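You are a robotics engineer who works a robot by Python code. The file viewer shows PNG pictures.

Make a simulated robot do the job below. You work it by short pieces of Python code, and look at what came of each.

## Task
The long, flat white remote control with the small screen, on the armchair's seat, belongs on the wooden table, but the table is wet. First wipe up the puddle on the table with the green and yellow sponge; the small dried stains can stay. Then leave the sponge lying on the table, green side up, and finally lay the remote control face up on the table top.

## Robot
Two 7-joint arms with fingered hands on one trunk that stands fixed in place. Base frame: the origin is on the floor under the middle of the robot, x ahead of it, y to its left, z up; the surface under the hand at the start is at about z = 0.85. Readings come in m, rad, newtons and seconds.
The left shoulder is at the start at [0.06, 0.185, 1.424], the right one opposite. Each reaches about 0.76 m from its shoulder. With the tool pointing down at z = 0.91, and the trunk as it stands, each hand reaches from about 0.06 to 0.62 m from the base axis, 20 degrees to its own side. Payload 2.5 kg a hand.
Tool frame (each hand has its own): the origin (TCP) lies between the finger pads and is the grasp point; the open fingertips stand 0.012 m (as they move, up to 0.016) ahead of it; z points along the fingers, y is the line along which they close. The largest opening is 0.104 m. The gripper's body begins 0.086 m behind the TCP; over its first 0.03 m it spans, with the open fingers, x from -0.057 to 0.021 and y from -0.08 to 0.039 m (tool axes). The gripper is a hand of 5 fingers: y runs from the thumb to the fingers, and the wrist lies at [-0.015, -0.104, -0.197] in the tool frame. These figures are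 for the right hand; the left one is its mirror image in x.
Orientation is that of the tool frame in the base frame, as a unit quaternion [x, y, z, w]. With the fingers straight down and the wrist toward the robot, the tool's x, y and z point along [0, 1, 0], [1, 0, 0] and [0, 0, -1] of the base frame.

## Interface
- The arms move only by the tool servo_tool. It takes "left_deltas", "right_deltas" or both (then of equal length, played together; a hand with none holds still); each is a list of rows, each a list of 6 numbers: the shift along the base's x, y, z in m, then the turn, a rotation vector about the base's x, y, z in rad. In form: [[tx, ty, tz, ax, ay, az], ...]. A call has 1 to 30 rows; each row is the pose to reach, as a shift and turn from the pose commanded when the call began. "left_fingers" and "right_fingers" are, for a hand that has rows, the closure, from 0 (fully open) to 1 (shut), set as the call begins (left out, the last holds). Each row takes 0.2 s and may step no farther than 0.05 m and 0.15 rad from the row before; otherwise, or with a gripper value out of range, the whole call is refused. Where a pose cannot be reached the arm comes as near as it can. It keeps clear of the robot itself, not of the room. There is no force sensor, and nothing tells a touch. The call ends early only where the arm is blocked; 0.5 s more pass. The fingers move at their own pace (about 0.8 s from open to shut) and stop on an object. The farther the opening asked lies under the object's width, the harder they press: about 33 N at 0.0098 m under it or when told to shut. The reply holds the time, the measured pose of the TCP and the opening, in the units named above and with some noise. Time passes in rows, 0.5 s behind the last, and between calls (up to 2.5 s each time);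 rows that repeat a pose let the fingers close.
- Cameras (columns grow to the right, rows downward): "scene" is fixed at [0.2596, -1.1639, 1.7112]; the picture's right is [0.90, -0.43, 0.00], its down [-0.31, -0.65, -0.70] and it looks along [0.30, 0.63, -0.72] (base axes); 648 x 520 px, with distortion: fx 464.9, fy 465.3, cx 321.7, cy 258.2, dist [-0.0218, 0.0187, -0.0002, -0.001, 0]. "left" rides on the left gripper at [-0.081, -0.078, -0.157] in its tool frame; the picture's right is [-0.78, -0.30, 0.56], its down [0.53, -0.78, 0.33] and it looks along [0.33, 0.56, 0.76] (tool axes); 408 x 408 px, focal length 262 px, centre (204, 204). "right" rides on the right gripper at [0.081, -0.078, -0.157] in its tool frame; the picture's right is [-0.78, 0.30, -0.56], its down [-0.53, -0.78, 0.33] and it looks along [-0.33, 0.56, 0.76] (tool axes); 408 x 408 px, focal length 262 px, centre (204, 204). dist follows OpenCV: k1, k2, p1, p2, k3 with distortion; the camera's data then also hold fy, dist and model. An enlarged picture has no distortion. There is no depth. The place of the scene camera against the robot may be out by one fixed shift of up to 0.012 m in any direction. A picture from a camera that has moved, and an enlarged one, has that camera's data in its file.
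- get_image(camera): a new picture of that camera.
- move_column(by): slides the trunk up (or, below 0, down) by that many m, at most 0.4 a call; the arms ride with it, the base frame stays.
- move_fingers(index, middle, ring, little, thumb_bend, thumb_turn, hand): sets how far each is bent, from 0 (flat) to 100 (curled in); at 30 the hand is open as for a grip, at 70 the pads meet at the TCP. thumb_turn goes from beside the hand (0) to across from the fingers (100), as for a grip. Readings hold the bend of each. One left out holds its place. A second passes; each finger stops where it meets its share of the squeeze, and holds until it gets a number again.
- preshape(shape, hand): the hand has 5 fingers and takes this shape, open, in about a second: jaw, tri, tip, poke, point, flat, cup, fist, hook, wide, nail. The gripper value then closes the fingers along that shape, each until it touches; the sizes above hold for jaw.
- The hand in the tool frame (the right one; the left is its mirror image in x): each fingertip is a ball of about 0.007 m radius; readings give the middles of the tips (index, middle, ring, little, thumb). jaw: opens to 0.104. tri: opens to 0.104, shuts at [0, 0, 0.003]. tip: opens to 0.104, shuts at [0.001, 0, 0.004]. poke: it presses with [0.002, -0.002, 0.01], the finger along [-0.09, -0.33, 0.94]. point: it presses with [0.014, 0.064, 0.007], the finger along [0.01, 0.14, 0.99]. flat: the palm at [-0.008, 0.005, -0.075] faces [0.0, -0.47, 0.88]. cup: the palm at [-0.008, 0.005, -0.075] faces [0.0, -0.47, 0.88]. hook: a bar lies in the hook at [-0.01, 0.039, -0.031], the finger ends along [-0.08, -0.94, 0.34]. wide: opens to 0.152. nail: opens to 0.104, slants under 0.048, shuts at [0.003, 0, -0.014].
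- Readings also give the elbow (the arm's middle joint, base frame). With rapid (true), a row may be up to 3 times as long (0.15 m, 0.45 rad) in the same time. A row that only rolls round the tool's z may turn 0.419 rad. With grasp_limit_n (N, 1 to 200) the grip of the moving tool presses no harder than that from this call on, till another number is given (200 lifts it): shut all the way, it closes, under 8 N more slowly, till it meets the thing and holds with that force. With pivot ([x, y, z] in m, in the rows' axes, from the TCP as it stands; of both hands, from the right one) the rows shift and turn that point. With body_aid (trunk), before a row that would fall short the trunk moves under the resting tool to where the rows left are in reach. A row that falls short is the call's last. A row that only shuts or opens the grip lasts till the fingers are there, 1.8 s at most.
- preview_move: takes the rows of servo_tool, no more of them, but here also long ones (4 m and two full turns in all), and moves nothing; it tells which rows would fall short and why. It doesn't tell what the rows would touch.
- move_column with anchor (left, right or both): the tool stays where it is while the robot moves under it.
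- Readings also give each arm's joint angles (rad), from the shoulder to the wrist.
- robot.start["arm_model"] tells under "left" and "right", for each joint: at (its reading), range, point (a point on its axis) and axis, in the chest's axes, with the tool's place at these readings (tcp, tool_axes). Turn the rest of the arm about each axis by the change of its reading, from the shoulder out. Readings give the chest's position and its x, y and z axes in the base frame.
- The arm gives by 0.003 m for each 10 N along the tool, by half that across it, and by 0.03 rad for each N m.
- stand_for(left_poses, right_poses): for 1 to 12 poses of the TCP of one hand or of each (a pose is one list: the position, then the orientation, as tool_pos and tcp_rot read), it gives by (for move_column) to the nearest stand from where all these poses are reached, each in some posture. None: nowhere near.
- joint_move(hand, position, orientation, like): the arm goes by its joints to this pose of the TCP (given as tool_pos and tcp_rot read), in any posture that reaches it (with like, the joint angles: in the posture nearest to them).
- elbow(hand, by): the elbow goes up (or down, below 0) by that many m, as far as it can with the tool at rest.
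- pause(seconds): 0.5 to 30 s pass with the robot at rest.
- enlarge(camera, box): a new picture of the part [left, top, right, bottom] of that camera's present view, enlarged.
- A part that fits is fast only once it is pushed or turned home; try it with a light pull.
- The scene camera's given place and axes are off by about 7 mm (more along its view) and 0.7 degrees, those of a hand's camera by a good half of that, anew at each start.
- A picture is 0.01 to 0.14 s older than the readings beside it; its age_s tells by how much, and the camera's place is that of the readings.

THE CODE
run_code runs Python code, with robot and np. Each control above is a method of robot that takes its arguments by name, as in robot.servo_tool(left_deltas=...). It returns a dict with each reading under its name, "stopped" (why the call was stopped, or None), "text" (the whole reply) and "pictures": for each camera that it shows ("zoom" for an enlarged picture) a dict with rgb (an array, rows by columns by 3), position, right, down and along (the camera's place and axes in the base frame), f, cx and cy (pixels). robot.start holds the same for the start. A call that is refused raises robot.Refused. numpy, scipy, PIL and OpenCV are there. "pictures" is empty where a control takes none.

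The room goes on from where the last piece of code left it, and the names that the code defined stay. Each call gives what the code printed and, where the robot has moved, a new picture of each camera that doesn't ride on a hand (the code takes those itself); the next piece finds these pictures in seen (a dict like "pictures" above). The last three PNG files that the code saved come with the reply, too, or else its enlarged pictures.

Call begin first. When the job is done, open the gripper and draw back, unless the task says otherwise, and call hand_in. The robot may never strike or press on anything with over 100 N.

Request:
begin()

```text
The code runs in /workdir/runs/start0.
t: 0.0
left_tool_pos: [0.5302, -0.0415, 1.2275]
left_tcp_rot: [0.707, 0.707, -0.001, 0.0]
left_opening: 0.1036
left_shape: jaw
left_bend: [30.0, 30.0, 30.0, 30.0, 30.0, 97.0]
left_fingertips: [[-0.0054, 0.0584, 0.0035], [0.0106, 0.0592, 0.004], [0.0279, 0.06, 0.0], [0.0425, 0.057, -0.0184], [0.0005, -0.0585, 0.002]]
left_joint angles: [1.122, 0.04, -0.949, 1.456, 0.408, -1.707, 0.944]
left_elbow: [0.3084, 0.1773, 1.3157]
right_tool_pos: [0.1634, -0.4994, 1.12]
right_tcp_rot: [0.707, 0.707, 0.0, 0.0]
right_opening: 0.1036
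right_shape: jaw
right_bend: [30.0, 30.0, 30.0, 30.0, 30.0, 97.0]
right_fingertips: [[0.0057, 0.0579, 0.0031], [-0.011, 0.0593, 0.004], [-0.0272, 0.0587, -0.0003], [-0.0431, 0.0572, -0.0181], [-0.0005, -0.059, 0.0022]]
right_joint angles: [-0.71, 0.436, 1.314, 1.871, 1.335, -1.473, -0.799]
right_elbow: [-0.0931, -0.3161, 1.243]
trunk travel left (down, up): [-0.819, 0.121]
chest position: [-0.0, -0.0003, 1.4245]
chest axes: [[1.0, -0.0002, 0.0], [0.0002, 1.0, 0.0], [0.0, 0.0, 1.0]]
at 0 s; pictures: scene
```

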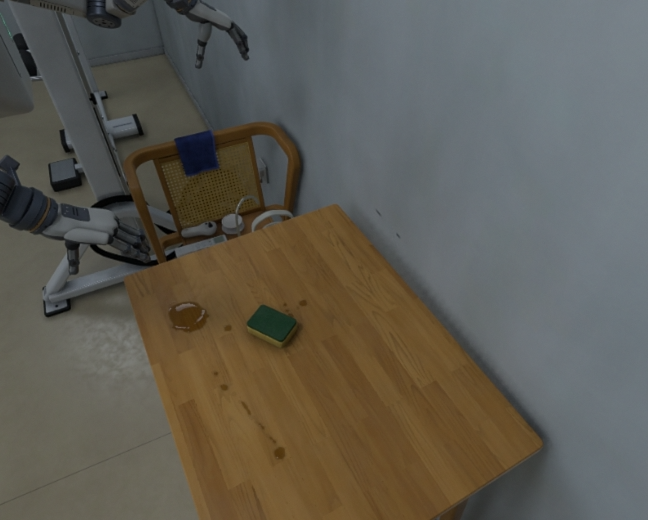

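```python
from PIL import Image
s=robot.start
for k,v in s.items():
    if k!='pictures' and k!='text': print(k,v)
p=s['pictures']['scene']
print({k:v for k,v in p.items() if k!='rgb'})
def save(r,cam,name,scale=1):
    im=Image.fromarray(r['pictures'][cam]['rgb'])
    if scale!=1: im=im.resize((int(im.width*scale),int(im.height*scale)),Image.LANCZOS)
    im.save(name)
    return r['pictures'][cam]
L0=save(robot.get_image(camera='left'),'left','l0.png',2)
R0=save(robot.get_image(camera='right'),'right','r0.png',2)
Z0=save(robot.enlarge(camera='scene',box=[110,110,330,290]),'zoom','z0.png')
for q in (L0,R0,Z0): print({k:v for k,v in q.items() if k!='rgb'},q['rgb'].shape)
```

```text
stopped None
t 0.0
left_tool_pos [0.5302, -0.0415, 1.2275]
left_tcp_rot [0.707, 0.707, -0.001, 0.0]
left_opening 0.1036
left_shape jaw
left_bend [30.0, 30.0, 30.0, 30.0, 30.0, 97.0]
left_fingertips [[-0.0054, 0.0584, 0.0035], [0.0106, 0.0592, 0.004], [0.0279, 0.06, 0.0], [0.0425, 0.057, -0.0184], [0.0005, -0.0585, 0.002]]
left_joint angles [1.122, 0.04, -0.949, 1.456, 0.408, -1.707, 0.944]
left_elbow [0.3084, 0.1773, 1.3157]
right_tool_pos [0.1634, -0.4994, 1.12]
right_tcp_rot [0.707, 0.707, 0.0, 0.0]
right_opening 0.1036
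right_shape jaw
right_bend [30.0, 30.0, 30.0, 30.0, 30.0, 97.0]
right_fingertips [[0.0057, 0.0579, 0.0031], [-0.011, 0.0593, 0.004], [-0.0272, 0.0587, -0.0003], [-0.0431, 0.0572, -0.0181], [-0.0005, -0.059, 0.0022]]
right_joint angles [-0.71, 0.436, 1.314, 1.871, 1.335, -1.473, -0.799]
right_elbow [-0.0931, -0.3161, 1.243]
trunk travel left (down, up) [-0.819, 0.121]
chest position [-0.0, -0.0003, 1.4245]
chest axes [[1.0, -0.0002, 0.0], [0.0002, 1.0, 0.0], [0.0, 0.0, 1.0]]
arm_model {'left': {'at': [1.12172, 0.03944, -0.94928, 1.45648, 0.40788, -1.70746, 0.94475], 'range': [[-1.15192, 2.96706], [-0.40143, 2.56563], [-2.56563, 2.56563], [0.03491, 2.51327], [-2.86234, 2.86234], [-2.00713, 2.00713], [-3.00197, 3.00197]], 'point': [[0.06, 0.1262, 0.0], [0.06, 0.185, 0.0], [0.1329, 0.1882, -0.0351], [0.3087, 0.1794, -0.1069], [0.3577, 0.1152, -0.0786], [0.4254, -0.0266, 0.0023], [0.4584, -0.0266, -0.0416]], 'axis': [[0.0, -1.0, 0.0], [0.4342, 0.0, 0.9008], [-0.9001, -0.0394, 0.4338], [-0.3323, -0.5818, -0.7423], [-0.3826, 0.8025, -0.4578], [-0.647, -0.5864, -0.4873], [-0.6013, -0.0006, 0.799]], 'slides': [False, False, False, False, False, False, False], 'tcp': [0.5297, -0.0415, -0.195], 'tool_axes': [[-0.0008, 1.0, 0.0001], [1.0, 0.0008, -0.0007], [-0.0007, 0.0001, -1.0]]}, 'right': {'at': [-0.71052, 0.43563, 1.31388, 1.87047, 1.3357, -1.47358, -0.79866], 'range': [[-1.15192, 2.96706], [-0.40143, 2.56563], [-2.56563, 2.56563], [0.03491, 2.51327], [-2.86234, 2.86234], [-2.00713, 2.00713], [-3.00197, 3.00197]], 'point': [[0.06, -0.1262, 0.0], [0.06, -0.185, 0.0], [0.0121, -0.2192, -0.0557], [-0.0905, -0.3165, -0.1827], [-0.0481, -0.3891, -0.1667], [0.0603, -0.5151, -0.1065], [0.0934, -0.5151, -0.1505]], 'axis': [[0.0, -1.0, 0.0], [-0.7581, 0.0, 0.6522], [-0.5913, -0.422, -0.6873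], [-0.6632, -0.2304, 0.7121], [0.6129, -0.7132, 0.3401], [-0.5722, -0.6975, -0.4314], [0.6019, 0.0002, -0.7986]], 'slides': [False, False, False, False, False, False, False], 'tcp': [0.1647, -0.5001, -0.3038], 'tool_axes': [[0.0, 1.0, 0.0003], [1.0, 0.0, 0.0001], [0.0001, 0.0003, -1.0]]}}
{'position': array([ 0.2596, -1.1639,  1.7112]), 'right': array([ 0.9015, -0.4328,  0.    ]), 'down': array([-0.3103, -0.6464, -0.697 ]), 'along': array([ 0.3017,  0.6283, -0.7171]), 'f': 464.9, 'cx': 321.7, 'cy': 258.2, 'fy': 465.3, 'dist': array([-0.0218,  0.0187, -0.0002, -0.001 ,  0.    ]), 'model': 'radial', 'age_s': 0.031}
{'position': array([ 0.4529, -0.1239,  1.3857]), 'right': array([-0.2978, -0.7758, -0.5563]), 'down': array([-0.776 ,  0.536 , -0.3323]), 'along': array([ 0.556 ,  0.3327, -0.7617]), 'f': 261.8, 'cx': 204.0, 'cy': 204.0, 'age_s': 0.046} (408, 408, 3)
{'position': array([ 0.0877, -0.419 ,  1.2768]), 'right': array([ 0.2958, -0.7763,  0.5566]), 'down': array([-0.7776, -0.5341, -0.3317]), 'along': array([ 0.5548, -0.3347, -0.7617]), 'f': 261.8, 'cx': 204.0, 'cy': 204.0, 'age_s': 0.048} (408, 408, 3)
{'position': array([ 0.2596, -1.1639,  1.7112]), 'right': array([ 0.9015, -0.4328,  0.    ]), 'down': array([-0.3103, -0.6464, -0.697 ]), 'along': array([ 0.3017,  0.6283, -0.7171]), 'f': 1338.4, 'cx': 617.6, 'cy': 427.8, 'age_s': 0.031} (520, 648, 3)
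at 0 s; pictures: l0.png, r0.png, z0.png
```

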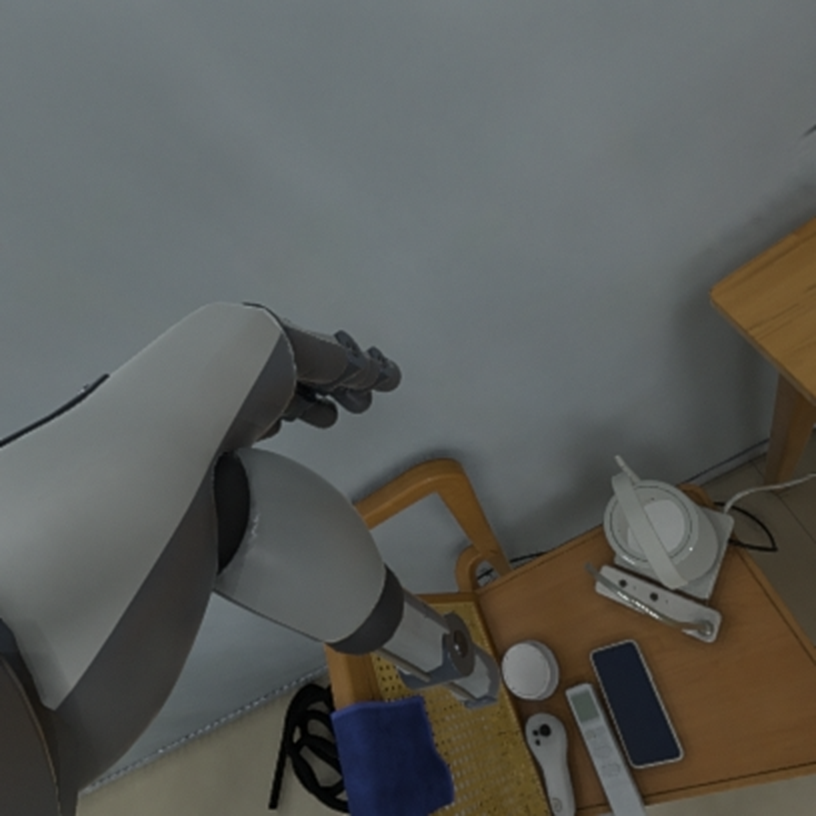

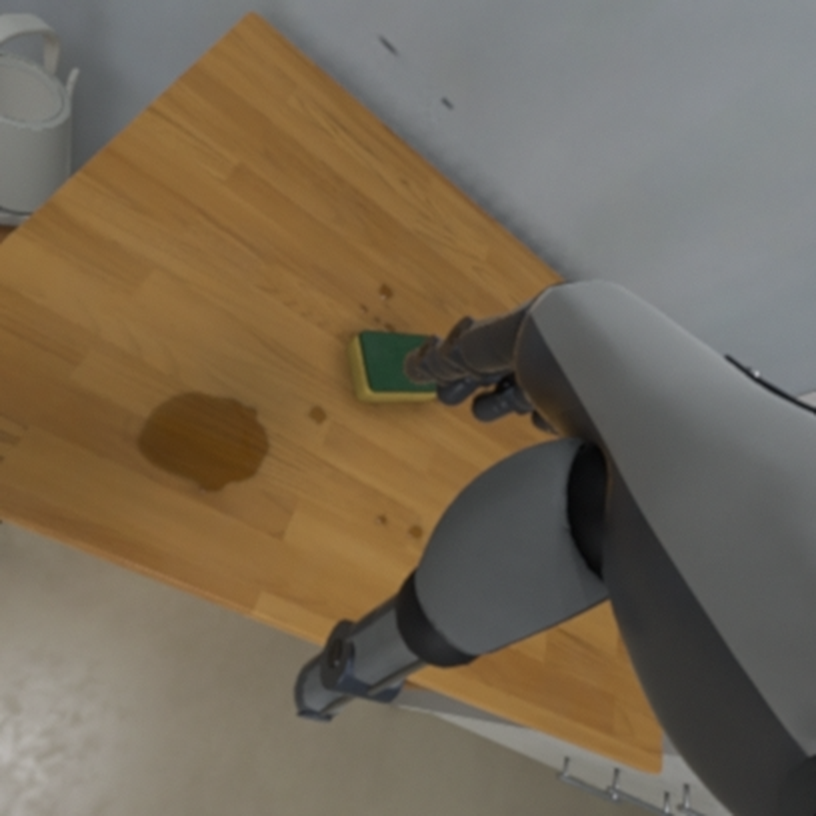

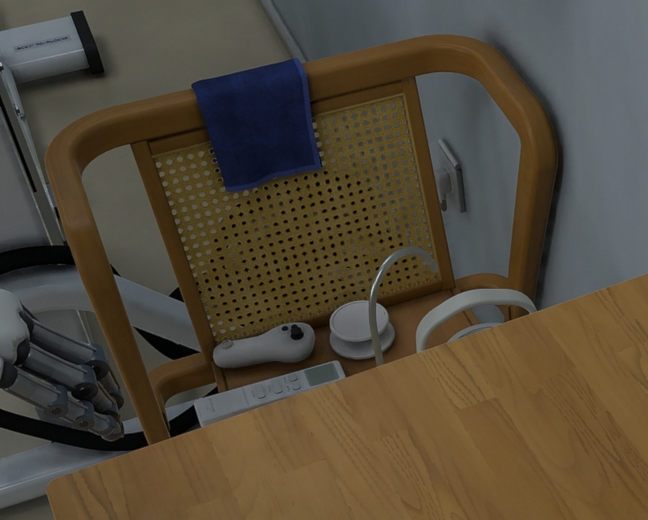

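```python
import cv2
from scipy.spatial.transform import Rotation as Rot
np.set_printoptions(precision=4,suppress=True)
def ray(c,u,v):
    if 'dist' in c and c.get('dist') is not None:
        K=np.array([[c['f'],0,c['cx']],[0,c.get('fy',c['f']),c['cy']],[0,0,1]])
        x,y=cv2.undistortPoints(np.array([[[u,v]]],float),K,np.array(c['dist']))[0,0]
    else:
        x=(u-c['cx'])/c['f'];y=(v-c['cy'])/c['f']
    d=x*np.array(c['right'])+y*np.array(c['down'])+np.array(c['along'])
    return np.array(c['position']),d/np.linalg.norm(d)
def onz(c,u,v,z):
    o,d=ray(c,u,v);return o+d*(z-o[2])/d[2]
def tri(*obs):
    A=np.zeros((3,3));b=np.zeros(3);rs=[ray(*o) for o in obs]
    for o,d in rs:
        M=np.eye(3)-np.outer(d,d);A+=M;b+=M@o
    p=np.linalg.solve(A,b)
    return p,[round(float(np.linalg.norm(np.cross(p-o,d))),4) for o,d in rs]
def proj(c,p):
    q=np.array(p)-c['position'];z=q@c['along']
    return np.array([c['cx']+c['f']*(q@c['right'])/z,c['cy']+c['f']*(q@c['down'])/z])
S0=s['pictures']['scene']
print('corner',tri((S0,336.5,204),(R0,126,6),(L0,355,147)))
print('stain1',tri((S0,303,302.5),(R0,193,145.5)))
print('stain2',tri((S0,228,327.5),(R0,159,207)))
print('stain3',tri((S0,224,387),(R0,208,266)))
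print('puddle',tri((S0,187.5,316),(R0,102,220)))
print('sp corner',tri((S0,261.5,304.5),(R0,180,166)))
Z1=save(robot.enlarge(camera='scene',box=[150,270,320,390]),'zoom','z1.png',1.5)
Z2=save(robot.enlarge(camera='left',box=[230,215,408,408]),'zoom','z2.png',2)
Z3=save(robot.enlarge(camera='right',box=[50,120,250,280]),'zoom','z3.png',2)
for q in (Z1,Z2,Z3): print({k:v for k,v in q.items() if k!='rgb'},q['rgb'].shape)
```

```text
corner (array([ 0.7445, -0.2394,  0.8586]), [0.006, 0.0074, 0.006])
stain1 (array([ 0.5158, -0.5269,  0.8543]), [0.0021, 0.0021])
stain2 (array([ 0.3338, -0.5198,  0.8543]), [0.0031, 0.0031])
stain3 (array([ 0.281 , -0.6579,  0.8556]), [0.0032, 0.0032])
puddle (array([ 0.259 , -0.4454,  0.85  ]), [0.0038, 0.0038])
sp corner (array([ 0.4196, -0.5138,  0.8839]), [0.0024, 0.0024])
{'position': array([ 0.2596, -1.1639,  1.7112]), 'right': array([ 0.9015, -0.4328,  0.    ]), 'down': array([-0.3103, -0.6464, -0.697 ]), 'along': array([ 0.3017,  0.6283, -0.7171]), 'f': 1766.7, 'cx': 654.2, 'cy': -13.8, 'age_s': 0.031} (520, 648, 3)
{'position': array([ 0.4529, -0.1239,  1.3857]), 'right': array([-0.2978, -0.7758, -0.5563]), 'down': array([-0.776 ,  0.536 , -0.3323]), 'along': array([ 0.556 ,  0.3327, -0.7617]), 'f': 553.4, 'cx': -23.3, 'cy': -23.3, 'age_s': 0.046} (408, 408, 3)
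{'position': array([ 0.0877, -0.419 ,  1.2768]), 'right': array([ 0.2958, -0.7763,  0.5566]), 'down': array([-0.7776, -0.5341, -0.3317]), 'along': array([ 0.5548, -0.3347, -0.7617]), 'f': 534.1, 'cx': 314.2, 'cy': 212.2, 'age_s': 0.048} (408, 408, 3)
at 0 s; pictures: z1.png, z2.png, z3.png
```

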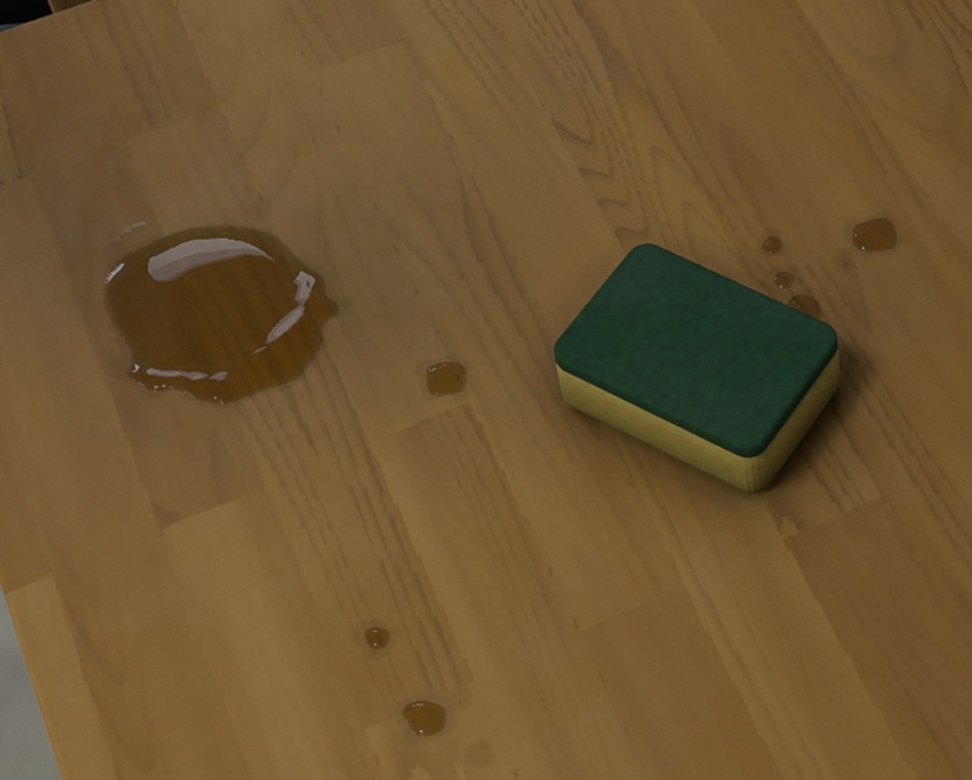

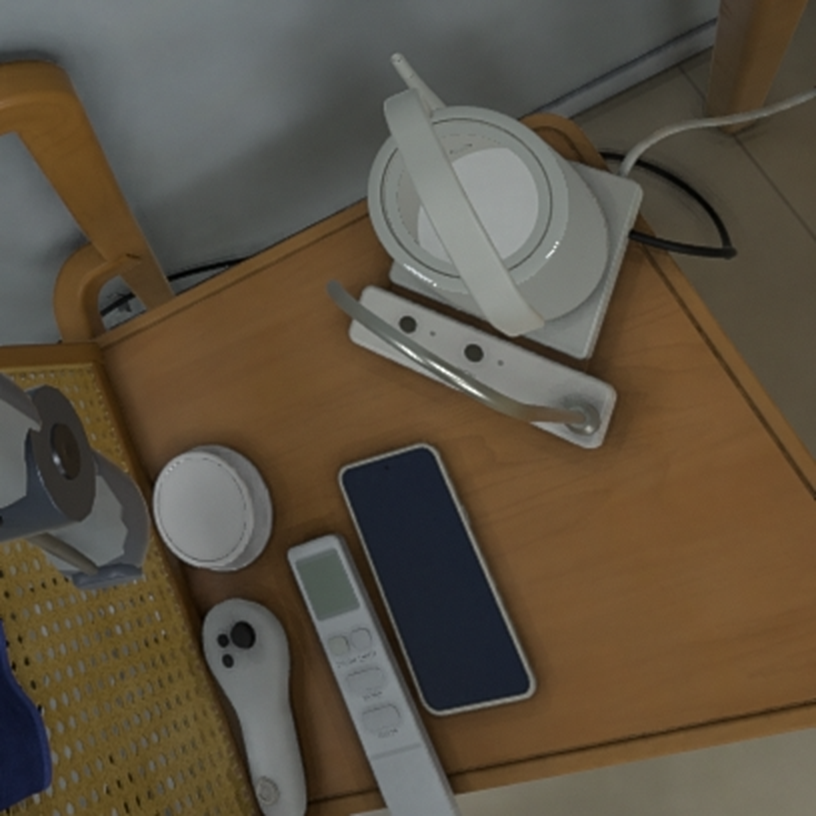

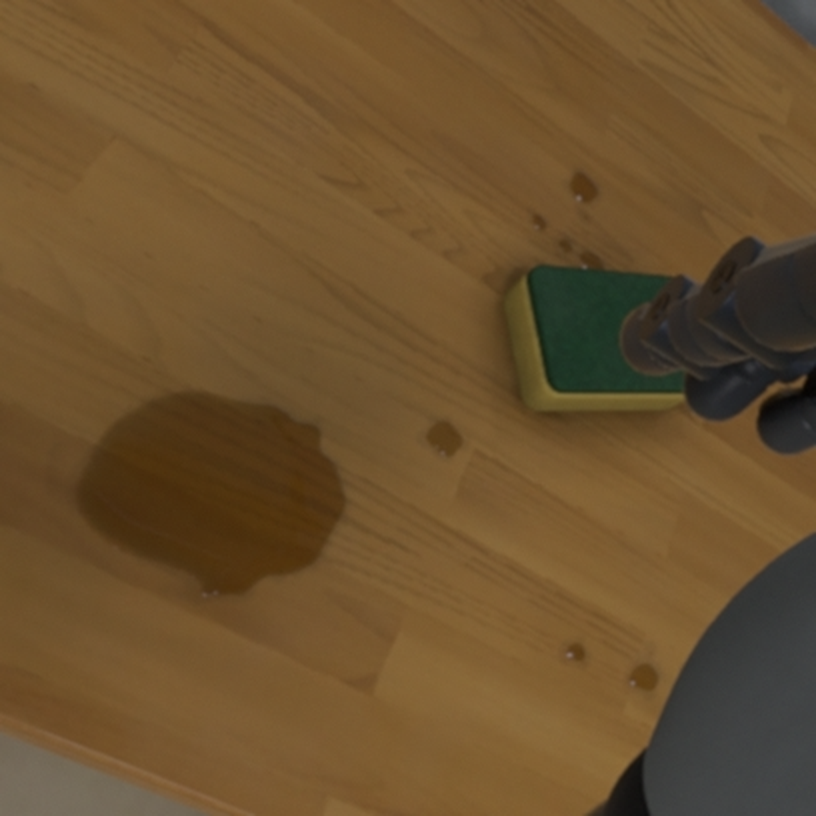

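```python
def P1(u,v,z): return onz(Z1,u/1.5,v/1.5,z)
def P3(u,v,z): return onz(Z3,u/2,v/2,z)
print('sponge top scene',[P1(*q,0.883) for q in [(642,238),(843,330),(757,462),(549,355)]])
print('sponge top right',[P3(*q,0.883) for q in [(527,264),(549,394)]])
print('sp bottom',[P1(*q,0.853) for q in [(756,495),(559,400),(842,385)]])
print(tri((Z1,549/1.5,355/1.5),(Z3,549/2,394/2)),tri((Z1,642/1.5,238/1.5),(Z3,527/2,264/2)))
for a,b in [((875,234),(583,186)),((446,378),(444,438)),((376,637),(574,653)),((424,717),(643,677)),((771,244),(539,221))]:
    print(tri((Z1,a[0]/1.5,a[1]/1.5),(Z3,b[0]/2,b[1]/2)))
print('puddle',[P1(*q,0.853) for q in [(105,290),(160,232),(230,225),(290,250),(338,308),(300,375),(225,403),(130,380)]])
print('puddle R',[P3(*q,0.853) for q in [(77,492),(120,420),(190,390),(318,428),(345,495),(310,565),(225,595),(140,555)]])
print('table',[onz(S0,*q,0.853) for q in [(124,279),(336,204),(543,443),(199,519),(440,516)]])
print('table R',[onz(R0,q[0]/2,q[1]/2,0.853) for q in [(252,12),(0,245),(0,520),(660,772),(560,280)]])
print('stains',[onz(S0,*q,0.853) for q in [(279,453),(245,405),(272,440)]])
Z4=save(robot.enlarge(camera='scene',box=[190,360,330,480]),'zoom','z4.png',1.5)
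```

```text
sponge top scene [array([ 0.4241, -0.5093,  0.883 ]), array([ 0.4782, -0.5854,  0.883 ]), array([ 0.4253, -0.627 ,  0.883 ]), array([ 0.3719, -0.5475,  0.883 ])]
sponge top right [array([ 0.4191, -0.5121,  0.883 ]), array([ 0.3631, -0.5489,  0.883 ])]
sp bottom [array([ 0.4253, -0.6211,  0.853 ]), array([ 0.3724, -0.5474,  0.853 ]), array([ 0.475 , -0.5888,  0.853 ])]
(array([ 0.3689, -0.5486,  0.8807]), [0.0038, 0.0038]) (array([ 0.4221, -0.5113,  0.8829]), [0.0025, 0.0025])
(array([ 0.516 , -0.5271,  0.8533]), [0.0018, 0.0018])
(array([ 0.3333, -0.5201,  0.8531]), [0.0028, 0.0028])
(array([ 0.2746, -0.6195,  0.8536]), [0.0034, 0.0034])
(array([ 0.2811, -0.6579,  0.8541]), [0.0029, 0.0029])
(array([ 0.475 , -0.5137,  0.8537]), [0.0019, 0.0019])
puddle [array([ 0.2244, -0.4166,  0.853 ]), array([ 0.2516, -0.3964,  0.853 ]), array([ 0.2786, -0.4052,  0.853 ]), array([ 0.2975, -0.4289,  0.853 ]), array([ 0.307 , -0.4663,  0.853 ]), array([ 0.2843, -0.4919,  0.853 ]), array([ 0.2542, -0.4922,  0.853 ]), array([ 0.2233, -0.4652,  0.853 ])]
puddle R [array([ 0.2275, -0.4062,  0.853 ]), array([ 0.2602, -0.4037,  0.853 ]), array([ 0.2861, -0.4185,  0.853 ]), array([ 0.3014, -0.4698,  0.853 ]), array([ 0.2811, -0.4937,  0.853 ]), array([ 0.2466, -0.4948,  0.853 ]), array([ 0.2196, -0.4714,  0.853 ]), array([ 0.2178, -0.4371,  0.853 ])]
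table [array([ 0.1491, -0.2651,  0.853 ]), array([ 0.753 , -0.2323,  0.853 ]), array([ 0.7853, -1.0241,  0.853 ]), array([ 0.173 , -0.8711,  0.853 ]), array([ 0.5389, -1.0422,  0.853 ])]
table R [array([ 0.7483, -0.2308,  0.853 ]), array([ 0.3075, -0.2496,  0.853 ]), array([ 0.1406, -0.3668,  0.853 ]), array([ 0.1793, -1.0506,  0.853 ]), array([ 0.766 , -0.7697,  0.853 ])]
stains [array([ 0.3347, -0.8269,  0.853 ]), array([ 0.3096, -0.7104,  0.853 ]), array([ 0.332 , -0.7988,  0.853 ])]
at 0 s; pictures: z4.png
```

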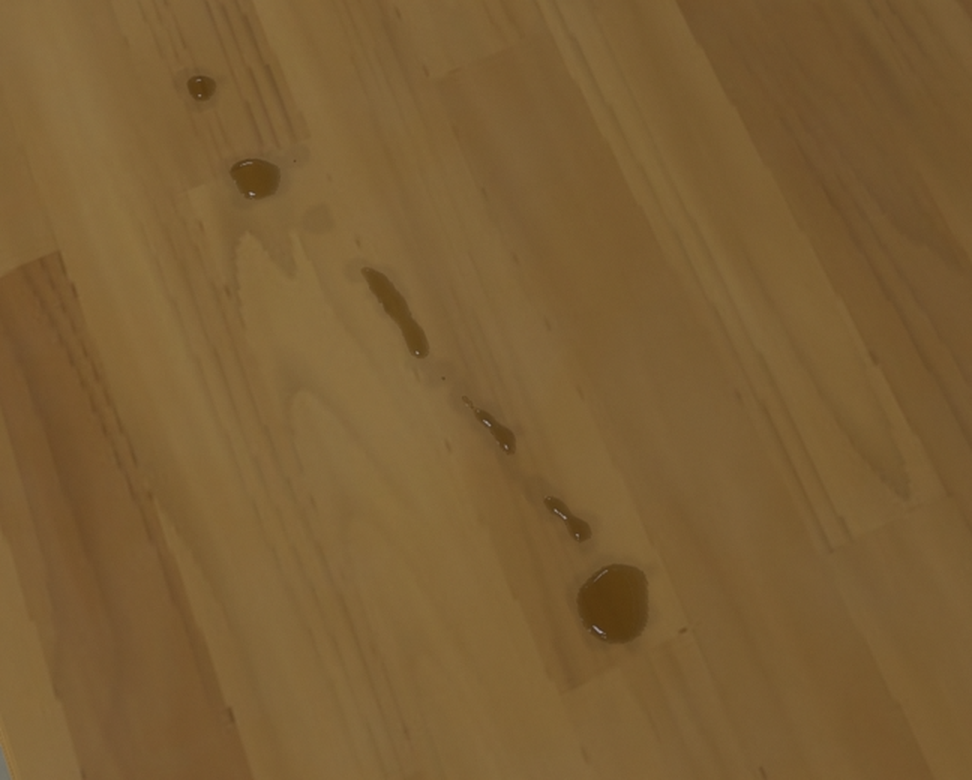

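```python
print('remote corner',tri((Z0,339,361),(Z2,288/2,549/2)))
print('ctrl stick',tri((Z0,296,331),(Z2,243/2,635/2)))
print('round top',tri((Z0,359,320),(Z2,203/2,510/2)))
print('tap tip',tri((Z0,436,270),(Z2,333/2,286/2)))
print('towel top R',tri((Z0,297,59),(L0,333/2,712/2)))
print('towel bot R',tri((Z0,321,168),(L0,420/2,697/2)))
print('chair bend',tri((Z0,545,140),(L0,445/2,470/2)))
print('seat back corner',tri((Z0,452,285),(Z2,100/2,345/2)))
def Q(yaw,pitch=0,roll=0):
    return (Rot.from_euler('z',yaw,degrees=True)*Rot.from_euler('y',pitch,degrees=True)*Rot.from_euler('x',roll,degrees=True)*Rot.from_quat([0.70710678,0.70710678,0,0]))
for yaw in (35,0,-55,-145):
    print(yaw,robot.stand_for(right_poses=[[0.423,-0.568,0.872]+list(Q(yaw).as_quat()),[0.423,-0.568,0.96]+list(Q(yaw).as_quat()),[0.22,-0.40,0.872]+list(Q(yaw).as_quat()),[0.26,-0.52,0.872]+list(Q(yaw).as_quat())])['text'])
```

```text
remote corner (array([0.493 , 0.1923, 0.4786]), [0.0006, 0.0006])
ctrl stick (array([0.453 , 0.2374, 0.512 ]), [0.0, 0.0])
round top (array([0.5371, 0.234 , 0.502 ]), [0.0015, 0.0015])
tap tip (array([0.5925, 0.0183, 0.7276]), [0.0016, 0.0016])
towel top R (array([0.5448, 0.3481, 0.8388]), [0.0007, 0.0007])
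towel bot R (array([0.5404, 0.3132, 0.6999]), [0.001, 0.001])
chair bend (array([0.7736, 0.1195, 0.7884]), [0.0051, 0.0051])
seat back corner (array([0.6853, 0.2752, 0.4791]), [0.0022, 0.0022])
35 by: None
0 by: -0.3
-55 by: -0.2
-145 by: None
at 0 s; pictures: scene
```

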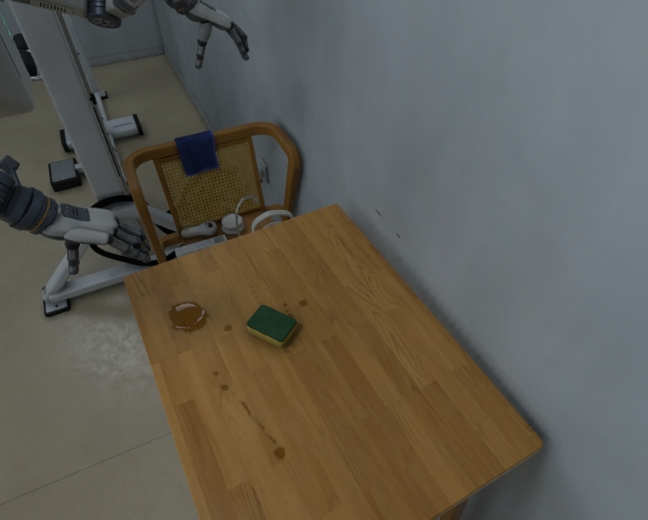

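```python
def pose(p,R): return [float(x) for x in p]+[float(x) for x in R.as_quat()]
for yaw,pitch,roll in [(35,0,0),(30,0,0),(25,0,0),(20,0,0),(35,0,-5),(35,0,-10),(35,0,-15),(35,-10,0),(35,-10,-10),(35,10,0),(-55,0,0),(-145,0,0)]:
    R=Q(yaw,pitch,roll)
    w=R.apply([-0.015,-0.104,-0.197])+[0.423,-0.568,0.872]
    print(yaw,pitch,roll,w,robot.stand_for(right_poses=[pose([0.423,-0.568,0.872],R),pose([0.423,-0.568,0.93],R)])['text'],
     robot.stand_for(right_poses=[pose([0.22,-0.40,0.872],R),pose([0.30,-0.52,0.872],R),pose([0.22,-0.52,0.872],R),pose([0.30,-0.40,0.872],R)])['text'])
```

```text
35 0 0 [ 0.3464 -0.6399  1.069 ] by: None by: -0.3
30 0 0 [ 0.3404 -0.633   1.069 ] by: None by: -0.3
25 0 0 [ 0.3351 -0.6255  1.069 ] by: None by: -0.3
20 0 0 [ 0.3304 -0.6177  1.069 ] by: None by: -0.3
35 0 -5 [ 0.3365 -0.6258  1.0696] by: None by: -0.3
35 0 -10 [ 0.3267 -0.6117  1.0686] by: None by: -0.2
35 0 -15 [ 0.3169 -0.5978  1.0662] by: -0.3 by: -0.2
35 -10 0 [ 0.3197 -0.6587  1.0479] by: None by: -0.4
35 -10 -10 [ 0.3    -0.6304  1.0476] by: None by: -0.3
35 10 0 [ 0.3757 -0.6194  1.0841] by: None by: -0.3
-55 0 0 [ 0.3511 -0.4914  1.069 ] by: -0.3 by: -0.1
-145 0 0 [ 0.4996 -0.4961  1.069 ] by: None by: -0.3
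at 0 s; pictures: scene
```

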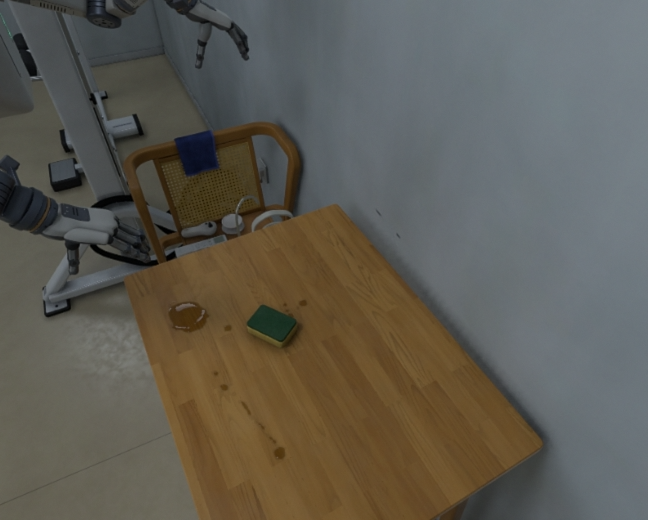

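```python
last=dict(s)
cmd={}
def sync(h):
    cmd[h]=(np.array(last[h+'_tool_pos'],float),Rot.from_quat(last[h+'_tcp_rot']))
sync('left');sync('right')
def upd(r):
    for k,v in r.items():
        if k!='pictures': last[k]=v
    return r
def st(h):
    R=Rot.from_quat(last[h+'_tcp_rot'])
    e=(R*Q(0).inv()).as_euler('ZYX',degrees=True)
    print(h,'t',last['t'],'pos',np.array(last[h+'_tool_pos']),'ypr',e.round(1),'open',last[h+'_opening'],'cmd',cmd[h][0],'elbow',last[h+'_elbow'],'chestz',last['chest position'][2],'stopped',last['stopped'])
    print('   j',last[h+'_joint angles'],'bend',last[h+'_bend'])
def rows_for(h,wps,step=0.03,astep=0.12):
    p0,R0_=cmd[h];p,R=p0,R0_;rows=[]
    for (p1,R1) in wps:
        p1=np.array(p1,float) if p1 is not None else p
        R1=R1 if R1 is not None else R
        rv=(R1*R.inv()).as_rotvec()
        n=max(1,int(np.ceil(max(np.linalg.norm(p1-p)/step,np.linalg.norm(rv)/astep)-1e-9)))
        for i in range(1,n+1):
            a=i/n
            rows.append((p+(p1-p)*a,Rot.from_rotvec(rv*a)*R))
        p,R=p1,R1
    return rows
def deltas(h,rows):
    p0,R0_=cmd[h]
    return [[float(x) for x in list(p-p0)+list((R*R0_.inv()).as_rotvec())] for p,R in rows]
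def preview(h,wps,step=0.05,astep=0.15):
    rows=rows_for(h,wps,step,astep)
    r=robot.preview_move(**{h+'_deltas':deltas(h,rows)})
    print(r['text']);return r
def go(h,wps,step=0.03,astep=0.12,fingers=None,quiet=False,**kw):
    rows=rows_for(h,wps,step,astep)
    while rows:
        ch,rows=rows[:30],rows[30:]
        a={h+'_deltas':deltas(h,ch)}
        if fingers is not None: a[h+'_fingers']=fingers
        r=upd(robot.servo_tool(**a,**kw))
        cmd[h]=ch[-1]
        if r['stopped']:
            print('STOPPED',r['text']);sync(h);return False
    if not quiet: st(h)
    return True
def cam(c,name,scale=2):
    return save(upd(robot.get_image(camera=c)),c,name,scale)
def zoom(c,box,name,scale=2):
    return save(robot.enlarge(camera=c,box=box),'zoom',name,scale)
preview('right',[([0.30,-0.52,1.06],Q(-55))])
```

```text
every row is in reach
right fingertips at the last pose, as now bent (base frame): [[0.34, -0.565, 1.057], [0.326, -0.575, 1.056], [0.312, -0.585, 1.06], [0.299, -0.592, 1.079], [0.268, -0.472, 1.058]]
at 0 s; pictures: scene
```

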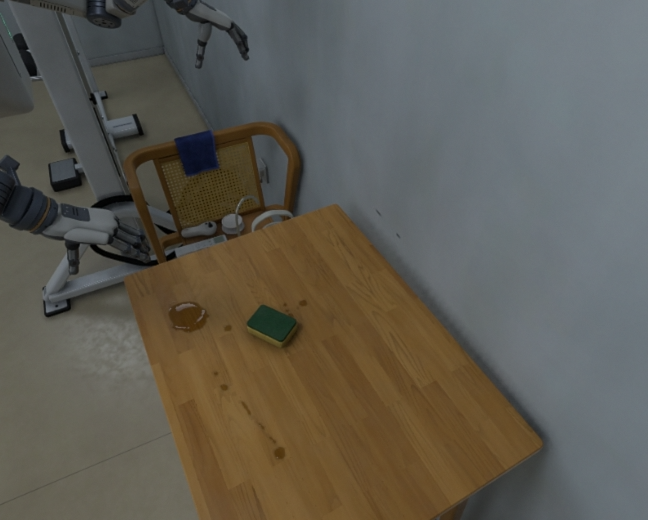

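```python
go('right',[([0.35,-0.52,1.06],Q(-55))])
go('right',[([0.35,-0.52,1.0],Q(-55))])
r=upd(robot.move_column(by=-0.2,anchor='right'));print(r['text'])
sync('left');sync('right')
R1=cam('right','r1.png');L1=cam('left','l1.png')
```

```text
right t 2.1 pos [ 0.3523 -0.5206  1.0592] ypr [-55.2  -0.2  -0.2] open 0.1038 cmd [ 0.35 -0.52  1.06] elbow [0.065, -0.3128, 1.1867] chestz 1.4245 stopped None
   j [-0.045, 0.445, 0.628, 1.714, 0.136, -1.33, 0.429] bend [30.0, 30.0, 30.0, 30.0, 30.0, 97.0]
right t 3.0 pos [ 0.3507 -0.5204  0.9993] ypr [-55.   -0.2  -0.1] open 0.1038 cmd [ 0.35 -0.52  1.  ] elbow [0.0639, -0.2996, 1.1743] chestz 1.4245 stopped None
   j [-0.056, 0.389, 0.597, 1.546, 0.093, -1.121, 0.436] bend [30.0, 30.0, 30.0, 30.0, 30.0, 97.0]
t: 6.5
left_tool_pos: [0.5295, -0.0423, 1.0282]
left_tcp_rot: [0.707, 0.707, -0.001, 0.0]
left_opening: 0.1036
left_shape: jaw
left_bend: [30.0, 30.0, 30.0, 30.0, 30.0, 97.0]
left_fingertips: [[-0.0054, 0.0584, 0.0035], [0.0106, 0.0592, 0.004], [0.0279, 0.06, 0.0], [0.0425, 0.057, -0.0184], [0.0005, -0.0585, 0.002]]
left_joint angles: [1.121, 0.038, -0.948, 1.456, 0.405, -1.707, 0.944]
left_elbow: [0.3097, 0.1752, 1.116]
right_tool_pos: [0.3511, -0.52, 1.0014]
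right_tcp_rot: [0.954, 0.301, 0.0, 0.003]
right_opening: 0.1038
right_shape: jaw
right_bend: [30.0, 30.0, 30.0, 30.0, 30.0, 97.0]
right_fingertips: [[0.0057, 0.0579, 0.0031], [-0.011, 0.0593, 0.004], [-0.0272, 0.0587, -0.0003], [-0.0431, 0.0572, -0.0181], [-0.0005, -0.059, 0.0022]]
right_joint angles: [0.134, 0.665, 0.668, 1.906, 0.255, -1.787, 0.405]
right_elbow: [0.0998, -0.361, 1.0254]
trunk travel left (down, up): [-0.619, 0.321]
chest position: [0.0003, -0.0002, 1.2249]
chest axes: [[1.0, 0.0, 0.0], [0.0, 1.0, 0.0], [0.0, 0.0, 1.0]]
at 6 s; pictures: scene, r1.png, l1.png
```

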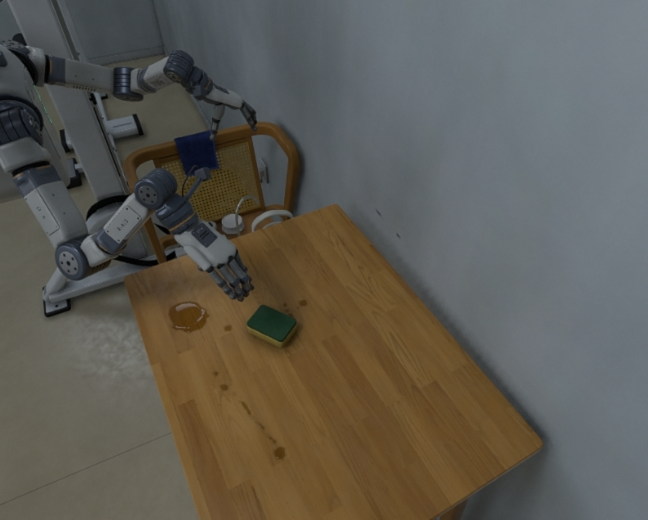

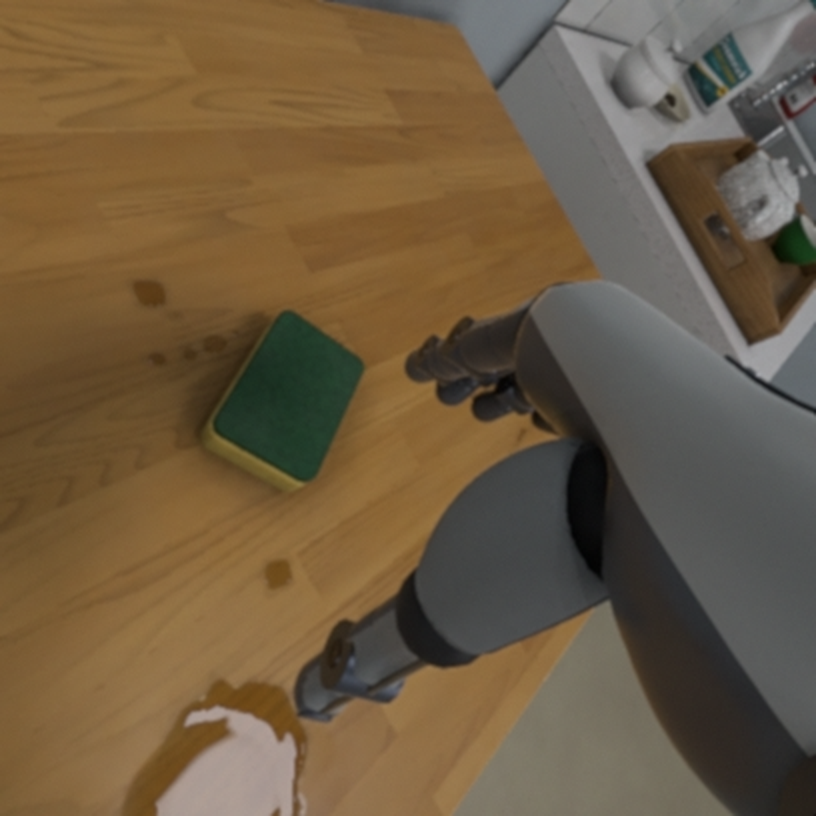

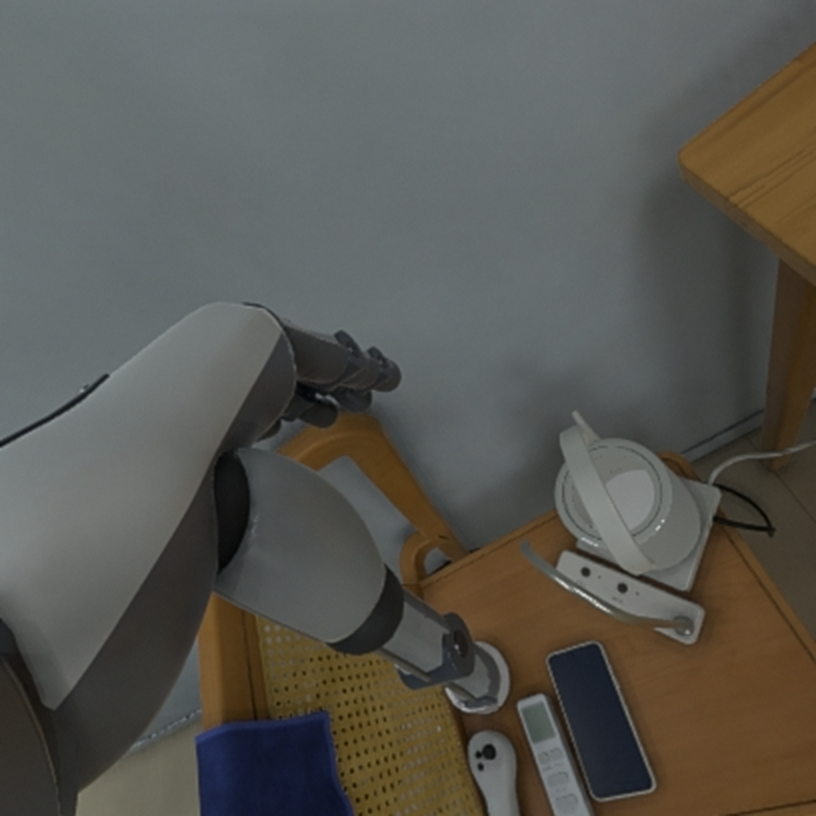

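```python
def PR(c,u,v,z): return onz(c,u/2,v/2,z)
for a,b in [((583,186),(150,292)),((444,438),(278,574)),((539,221),(157,358))]:
    print(tri((Z3,a[0]/2,a[1]/2),(R1,b[0]/2,b[1]/2)))
print(tri((Z3,527/2,264/2),(R1,209/2,429/2)),tri((Z3,549/2,394/2),(R1,311/2,485/2)))
c=[PR(R1,*q,0.882) for q in [(209,429),(286,306),(367,362),(311,485)]]
print(c,np.mean(c,0))
preview('right',[([0.42,-0.567,0.96],Q(-55)),([0.42,-0.567,0.872],Q(-55))])
```

```text
(array([ 0.5278, -0.5337,  0.8416]), [0.0031, 0.0031])
(array([ 0.3369, -0.5257,  0.8432]), [0.0023, 0.0023])
(array([ 0.4858, -0.5198,  0.8409]), [0.0026, 0.0026])
(array([ 0.4277, -0.5164,  0.8741]), [0.0022, 0.0022]) (array([ 0.3743, -0.5567,  0.8695]), [0.0033, 0.0033])
[array([ 0.4268, -0.5156,  0.882 ]), array([ 0.4835, -0.5955,  0.882 ]), array([ 0.4314, -0.633 ,  0.882 ]), array([ 0.3751, -0.5539,  0.882 ])] [ 0.4292 -0.5745  0.882 ]
every row is in reach
right fingertips at the last pose, as now bent (base frame): [[0.458, -0.612, 0.867], [0.445, -0.622, 0.866], [0.431, -0.632, 0.87], [0.418, -0.639, 0.889], [0.386, -0.519, 0.869]]
at 6 s; pictures: scene
```

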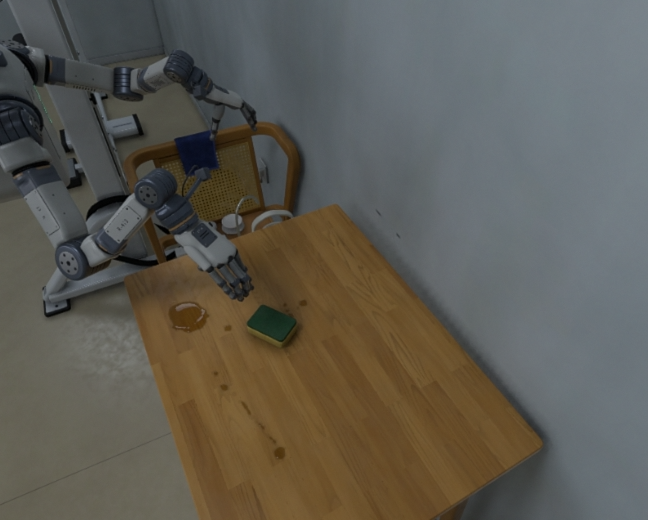

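```python
views=[R0,R1]
for i,(p,R) in enumerate([([0.40,-0.55,0.95],Q(-55)),([0.33,-0.55,0.95],Q(-20)),([0.28,-0.52,0.95],Q(0,0,0)),([0.30,-0.45,0.97],Q(-85)),([0.36,-0.50,1.0],Q(-55,-20,0))]):
    go('right',[(p,R)],quiet=True);upd(robot.pause(seconds=0.5));st('right')
    views.append(cam('right',f'v{i}.png',1))
Image.fromarray(np.vstack([np.hstack([v['rgb'] for v in views[1:4]]),np.hstack([v['rgb'] for v in views[4:7]])])).save('m.png')
```

```text
right t 7.9 pos [ 0.4    -0.5496  0.9484] ypr [-54.8   0.3   0.2] open 0.1038 cmd [ 0.4  -0.55  0.95] elbow [0.1249, -0.3595, 1.026] chestz 1.2249 stopped None
   j [0.243, 0.663, 0.532, 1.578, 0.201, -1.527, 0.408] bend [30.0, 30.0, 30.0, 30.0, 30.0, 97.0]
right t 10.1 pos [ 0.3309 -0.5499  0.9488] ypr [-20.3   0.2   0.1] open 0.1038 cmd [ 0.33 -0.55  0.95] elbow [0.0572, -0.3697, 1.0284] chestz 1.2249 stopped None
   j [-0.086, 0.705, 0.901, 1.642, 0.775, -1.491, -0.29] bend [30.0, 30.0, 30.0, 30.0, 30.0, 97.0]
right t 11.6 pos [ 0.2808 -0.5205  0.9485] ypr [ 0.1  0.2 -0.1] open 0.1038 cmd [ 0.28 -0.52  0.95] elbow [0.0207, -0.3638, 1.0261] chestz 1.2249 stopped None
   j [-0.244, 0.663, 1.077, 1.712, 1.049, -1.618, -0.648] bend [30.0, 30.0, 30.0, 30.0, 30.0, 97.0]
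right t 15.1 pos [ 0.3008 -0.45    0.9692] ypr [-84.8   0.3   0.2] open 0.1038 cmd [ 0.3  -0.45  0.97] elbow [0.1258, -0.2596, 0.9754] chestz 1.2248 stopped None
   j [0.192, 0.236, 0.597, 2.197, -0.431, -2.007, 0.586] bend [30.0, 30.0, 30.0, 30.0, 30.0, 97.0]
right t 17.2 pos [ 0.3595 -0.5007  0.9989] ypr [-55.1 -19.7   0.2] open 0.1038 cmd [ 0.36 -0.5   1.  ] elbow [0.0827, -0.2869, 0.9726] chestz 1.2248 stopped None
   j [0.028, 0.326, 0.679, 2.183, -0.072, -1.466, 0.342] bend [30.0, 30.0, 30.0, 30.0, 30.0, 97.0]
at 17 s; pictures: scene, v3.png, v4.png, m.png
```

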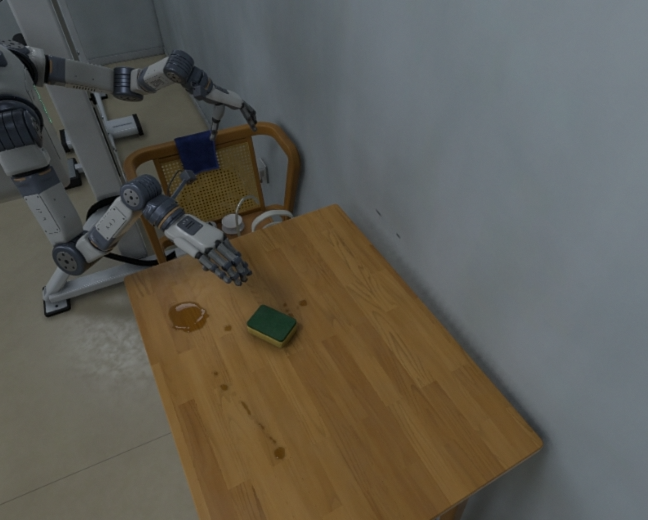

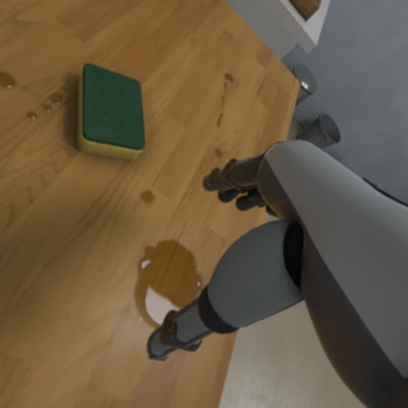

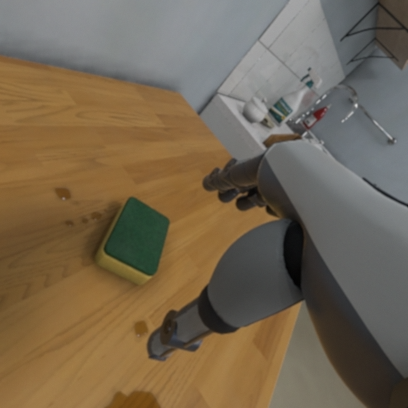

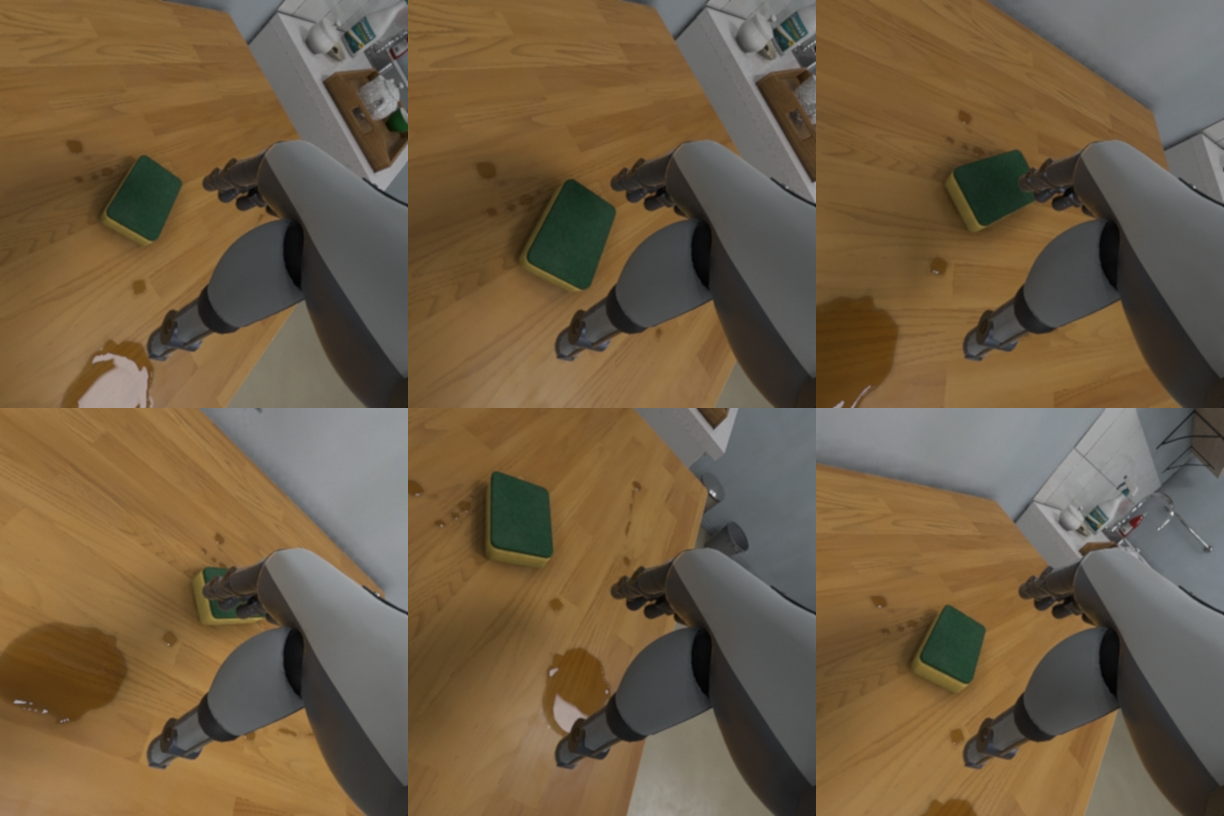

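```python
from scipy.optimize import least_squares
def projN(c,P):
    q=P-c['position'];z=q@c['along'];x=(q@c['right'])/z;y=(q@c['down'])/z
    if c.get('dist') is not None:
        k1,k2,p1,p2,k3=c['dist'];r2=x*x+y*y;f=1+k1*r2+k2*r2*r2
        x,y=x*f+2*p1*x*y+p2*(r2+2*x*x),y*f+p1*(r2+2*y*y)+2*p2*x*y
    return np.stack([c['cx']+c['f']*x,c['cy']+c.get('fy',c['f'])*y],-1),z
def ortho(c,z,x0,x1,y0,y1,res=0.001,img=None):
    xs=np.arange(x0,x1,res);ys=np.arange(y1,y0,-res)
    X,Y=np.meshgrid(xs,ys);P=np.stack([X,Y,np.full_like(X,z)],-1)
    uv,d=projN(c,P);uv[d<=0]=-10
    uv=(uv-0.5).astype(np.float32)
    return cv2.remap(c['rgb'] if img is None else img,uv[...,0],uv[...,1],cv2.INTER_CUBIC)
def tmask(c):
    h=cv2.cvtColor(c['rgb'],cv2.COLOR_RGB2HSV)
    m=((h[...,0]>8)&(h[...,0]<21)&(h[...,1]>100)).astype(np.uint8)*255
    return cv2.morphologyEx(m,cv2.MORPH_CLOSE,np.ones((3,3),np.uint8))
box=(0.15,0.75,-0.95,-0.25)
def prep(c,z):
    o=ortho(c,z,*box);m=ortho(c,z,*box,img=tmask(c))>200
    g=np.log(o.astype(np.float32).sum(2)+1)
    g=cv2.GaussianBlur(g,(0,0),1.2)-cv2.GaussianBlur(g,(0,0),7)
    return g,cv2.erode(m.astype(np.uint8),np.ones((15,15),np.uint8))
def matches(vs,z,S=14,W=22):
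    pp=[prep(c,z) for c in vs];out=[]
    for i in range(len(vs)):
      for j in range(i+1,len(vs)):
        gi,mi=pp[i];gj,mj=pp[j]
        for r in range(40,gi.shape[0]-40,20):
          for cc in range(40,gi.shape[1]-40,20):
            if mi[r-W:r+W+1,cc-W:cc+W+1].min()==0 or mj[r-W:r+W+1,cc-W:cc+W+1].min()==0: continue
            x=box[0]+cc*.001;y=box[3]-r*.001
            if np.hypot(x-.262,y+.45)<0.085: continue
            t=gi[r-W:r+W+1,cc-W:cc+W+1]
            gx,gy=np.gradient(t);ev=np.linalg.eigvalsh([[(gx*gx).sum(),(gx*gy).sum()],[(gx*gy).sum(),(gy*gy).sum()]])
            if ev[0]<0.2*ev[1]: continue
            m=cv2.matchTemplate(gj[r-W-S:r+W+S+1,cc-W-S:cc+W+S+1],t,cv2.TM_CCOEFF_NORMED)
            _,mx,_,(a,b)=cv2.minMaxLoc(m)
            if mx<0.75 or min(a,b)==0 or max(a,b)==2*S: continue
            da=0.5*(m[b,a-1]-m[b,a+1])/(m[b,a-1]-2*mx+m[b,a+1]);db=0.5*(m[b-1,a]-m[b+1,a])/(m[b-1,a]-2*mx+m[b+1,a])
            p2=np.array([x+(a+da-S)*.001,y-(b+db-S)*.001,z])
            out.append((i,j,projN(vs[i],np.array([x,y,z]))[0],projN(vs[j],p2)[0]))
    return out
def corr(c,x):
    M=np.stack([c['right'],c['down'],c['along']],1)
    U,_,Vt=np.linalg.svd(M);M=U@Vt
    M2=M@Rot.from_rotvec(x[:3]).as_matrix()
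    d=dict(c);d['position']=c['position']+M@x[3:6];d['right'],d['down'],d['along']=M2.T
    return d
def onzN(c,uv,z):
    d=np.outer((uv[:,0]-c['cx'])/c['f'],c['right'])+np.outer((uv[:,1]-c['cy'])/c['f'],c['down'])+c['along']
    return c['position']+d*((z-c['position'][2])/d[:,2])[:,None]
ms=matches(views,0.846);print(len(ms))
from collections import defaultdict
G=defaultdict(list)
for i,j,a,b in ms:G[i,j].append((a,b))
print({k:len(v) for k,v in G.items()})
def res(x):
    vs=[corr(c,x) for c in views];o=[]
    for (i,j),l in G.items():
        a=np.array([q[0] for q in l]);b=np.array([q[1] for q in l])
        o.append(((onzN(vs[i],a,x[6])-onzN(vs[j],b,x[6]))[:,:2]/0.002/np.sqrt(max(1,len(l)/4))).ravel())
    o.append(x[:3]/0.005);o.append(x[3:6]/0.003)
    return np.concatenate(o)
x0=np.r_[np.zeros(6),0.846]
f=least_squares(res,x0,loss='soft_l1',x_scale=0.003);print(f.x,np.sqrt(np.mean(res(x0)**2)),np.sqrt(np.mean(f.fun**2)),np.sqrt(np.diag(np.linalg.inv(f.jac.T@f.jac))))
XR=f.x
```

```text
709
{(0, 1): 49, (0, 2): 32, (0, 3): 87, (0, 4): 124, (0, 5): 10, (0, 6): 38, (1, 2): 48, (1, 3): 39, (1, 4): 16, (1, 5): 11, (1, 6): 49, (2, 3): 24, (2, 4): 8, (2, 5): 2, (2, 6): 38, (3, 4): 32, (3, 5): 10, (3, 6): 49, (4, 5): 11, (4, 6): 19, (5, 6): 13}
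[-0.0013  0.0096  0.0022  0.0002  0.0053  0.0141  0.848 ] 0.8707009569544631 0.24783121246473305 [0.0015 0.0012 0.002  0.0008 0.0008 0.0009 0.0013]
at 17 s; pictures: none, as the robot has not moved
```

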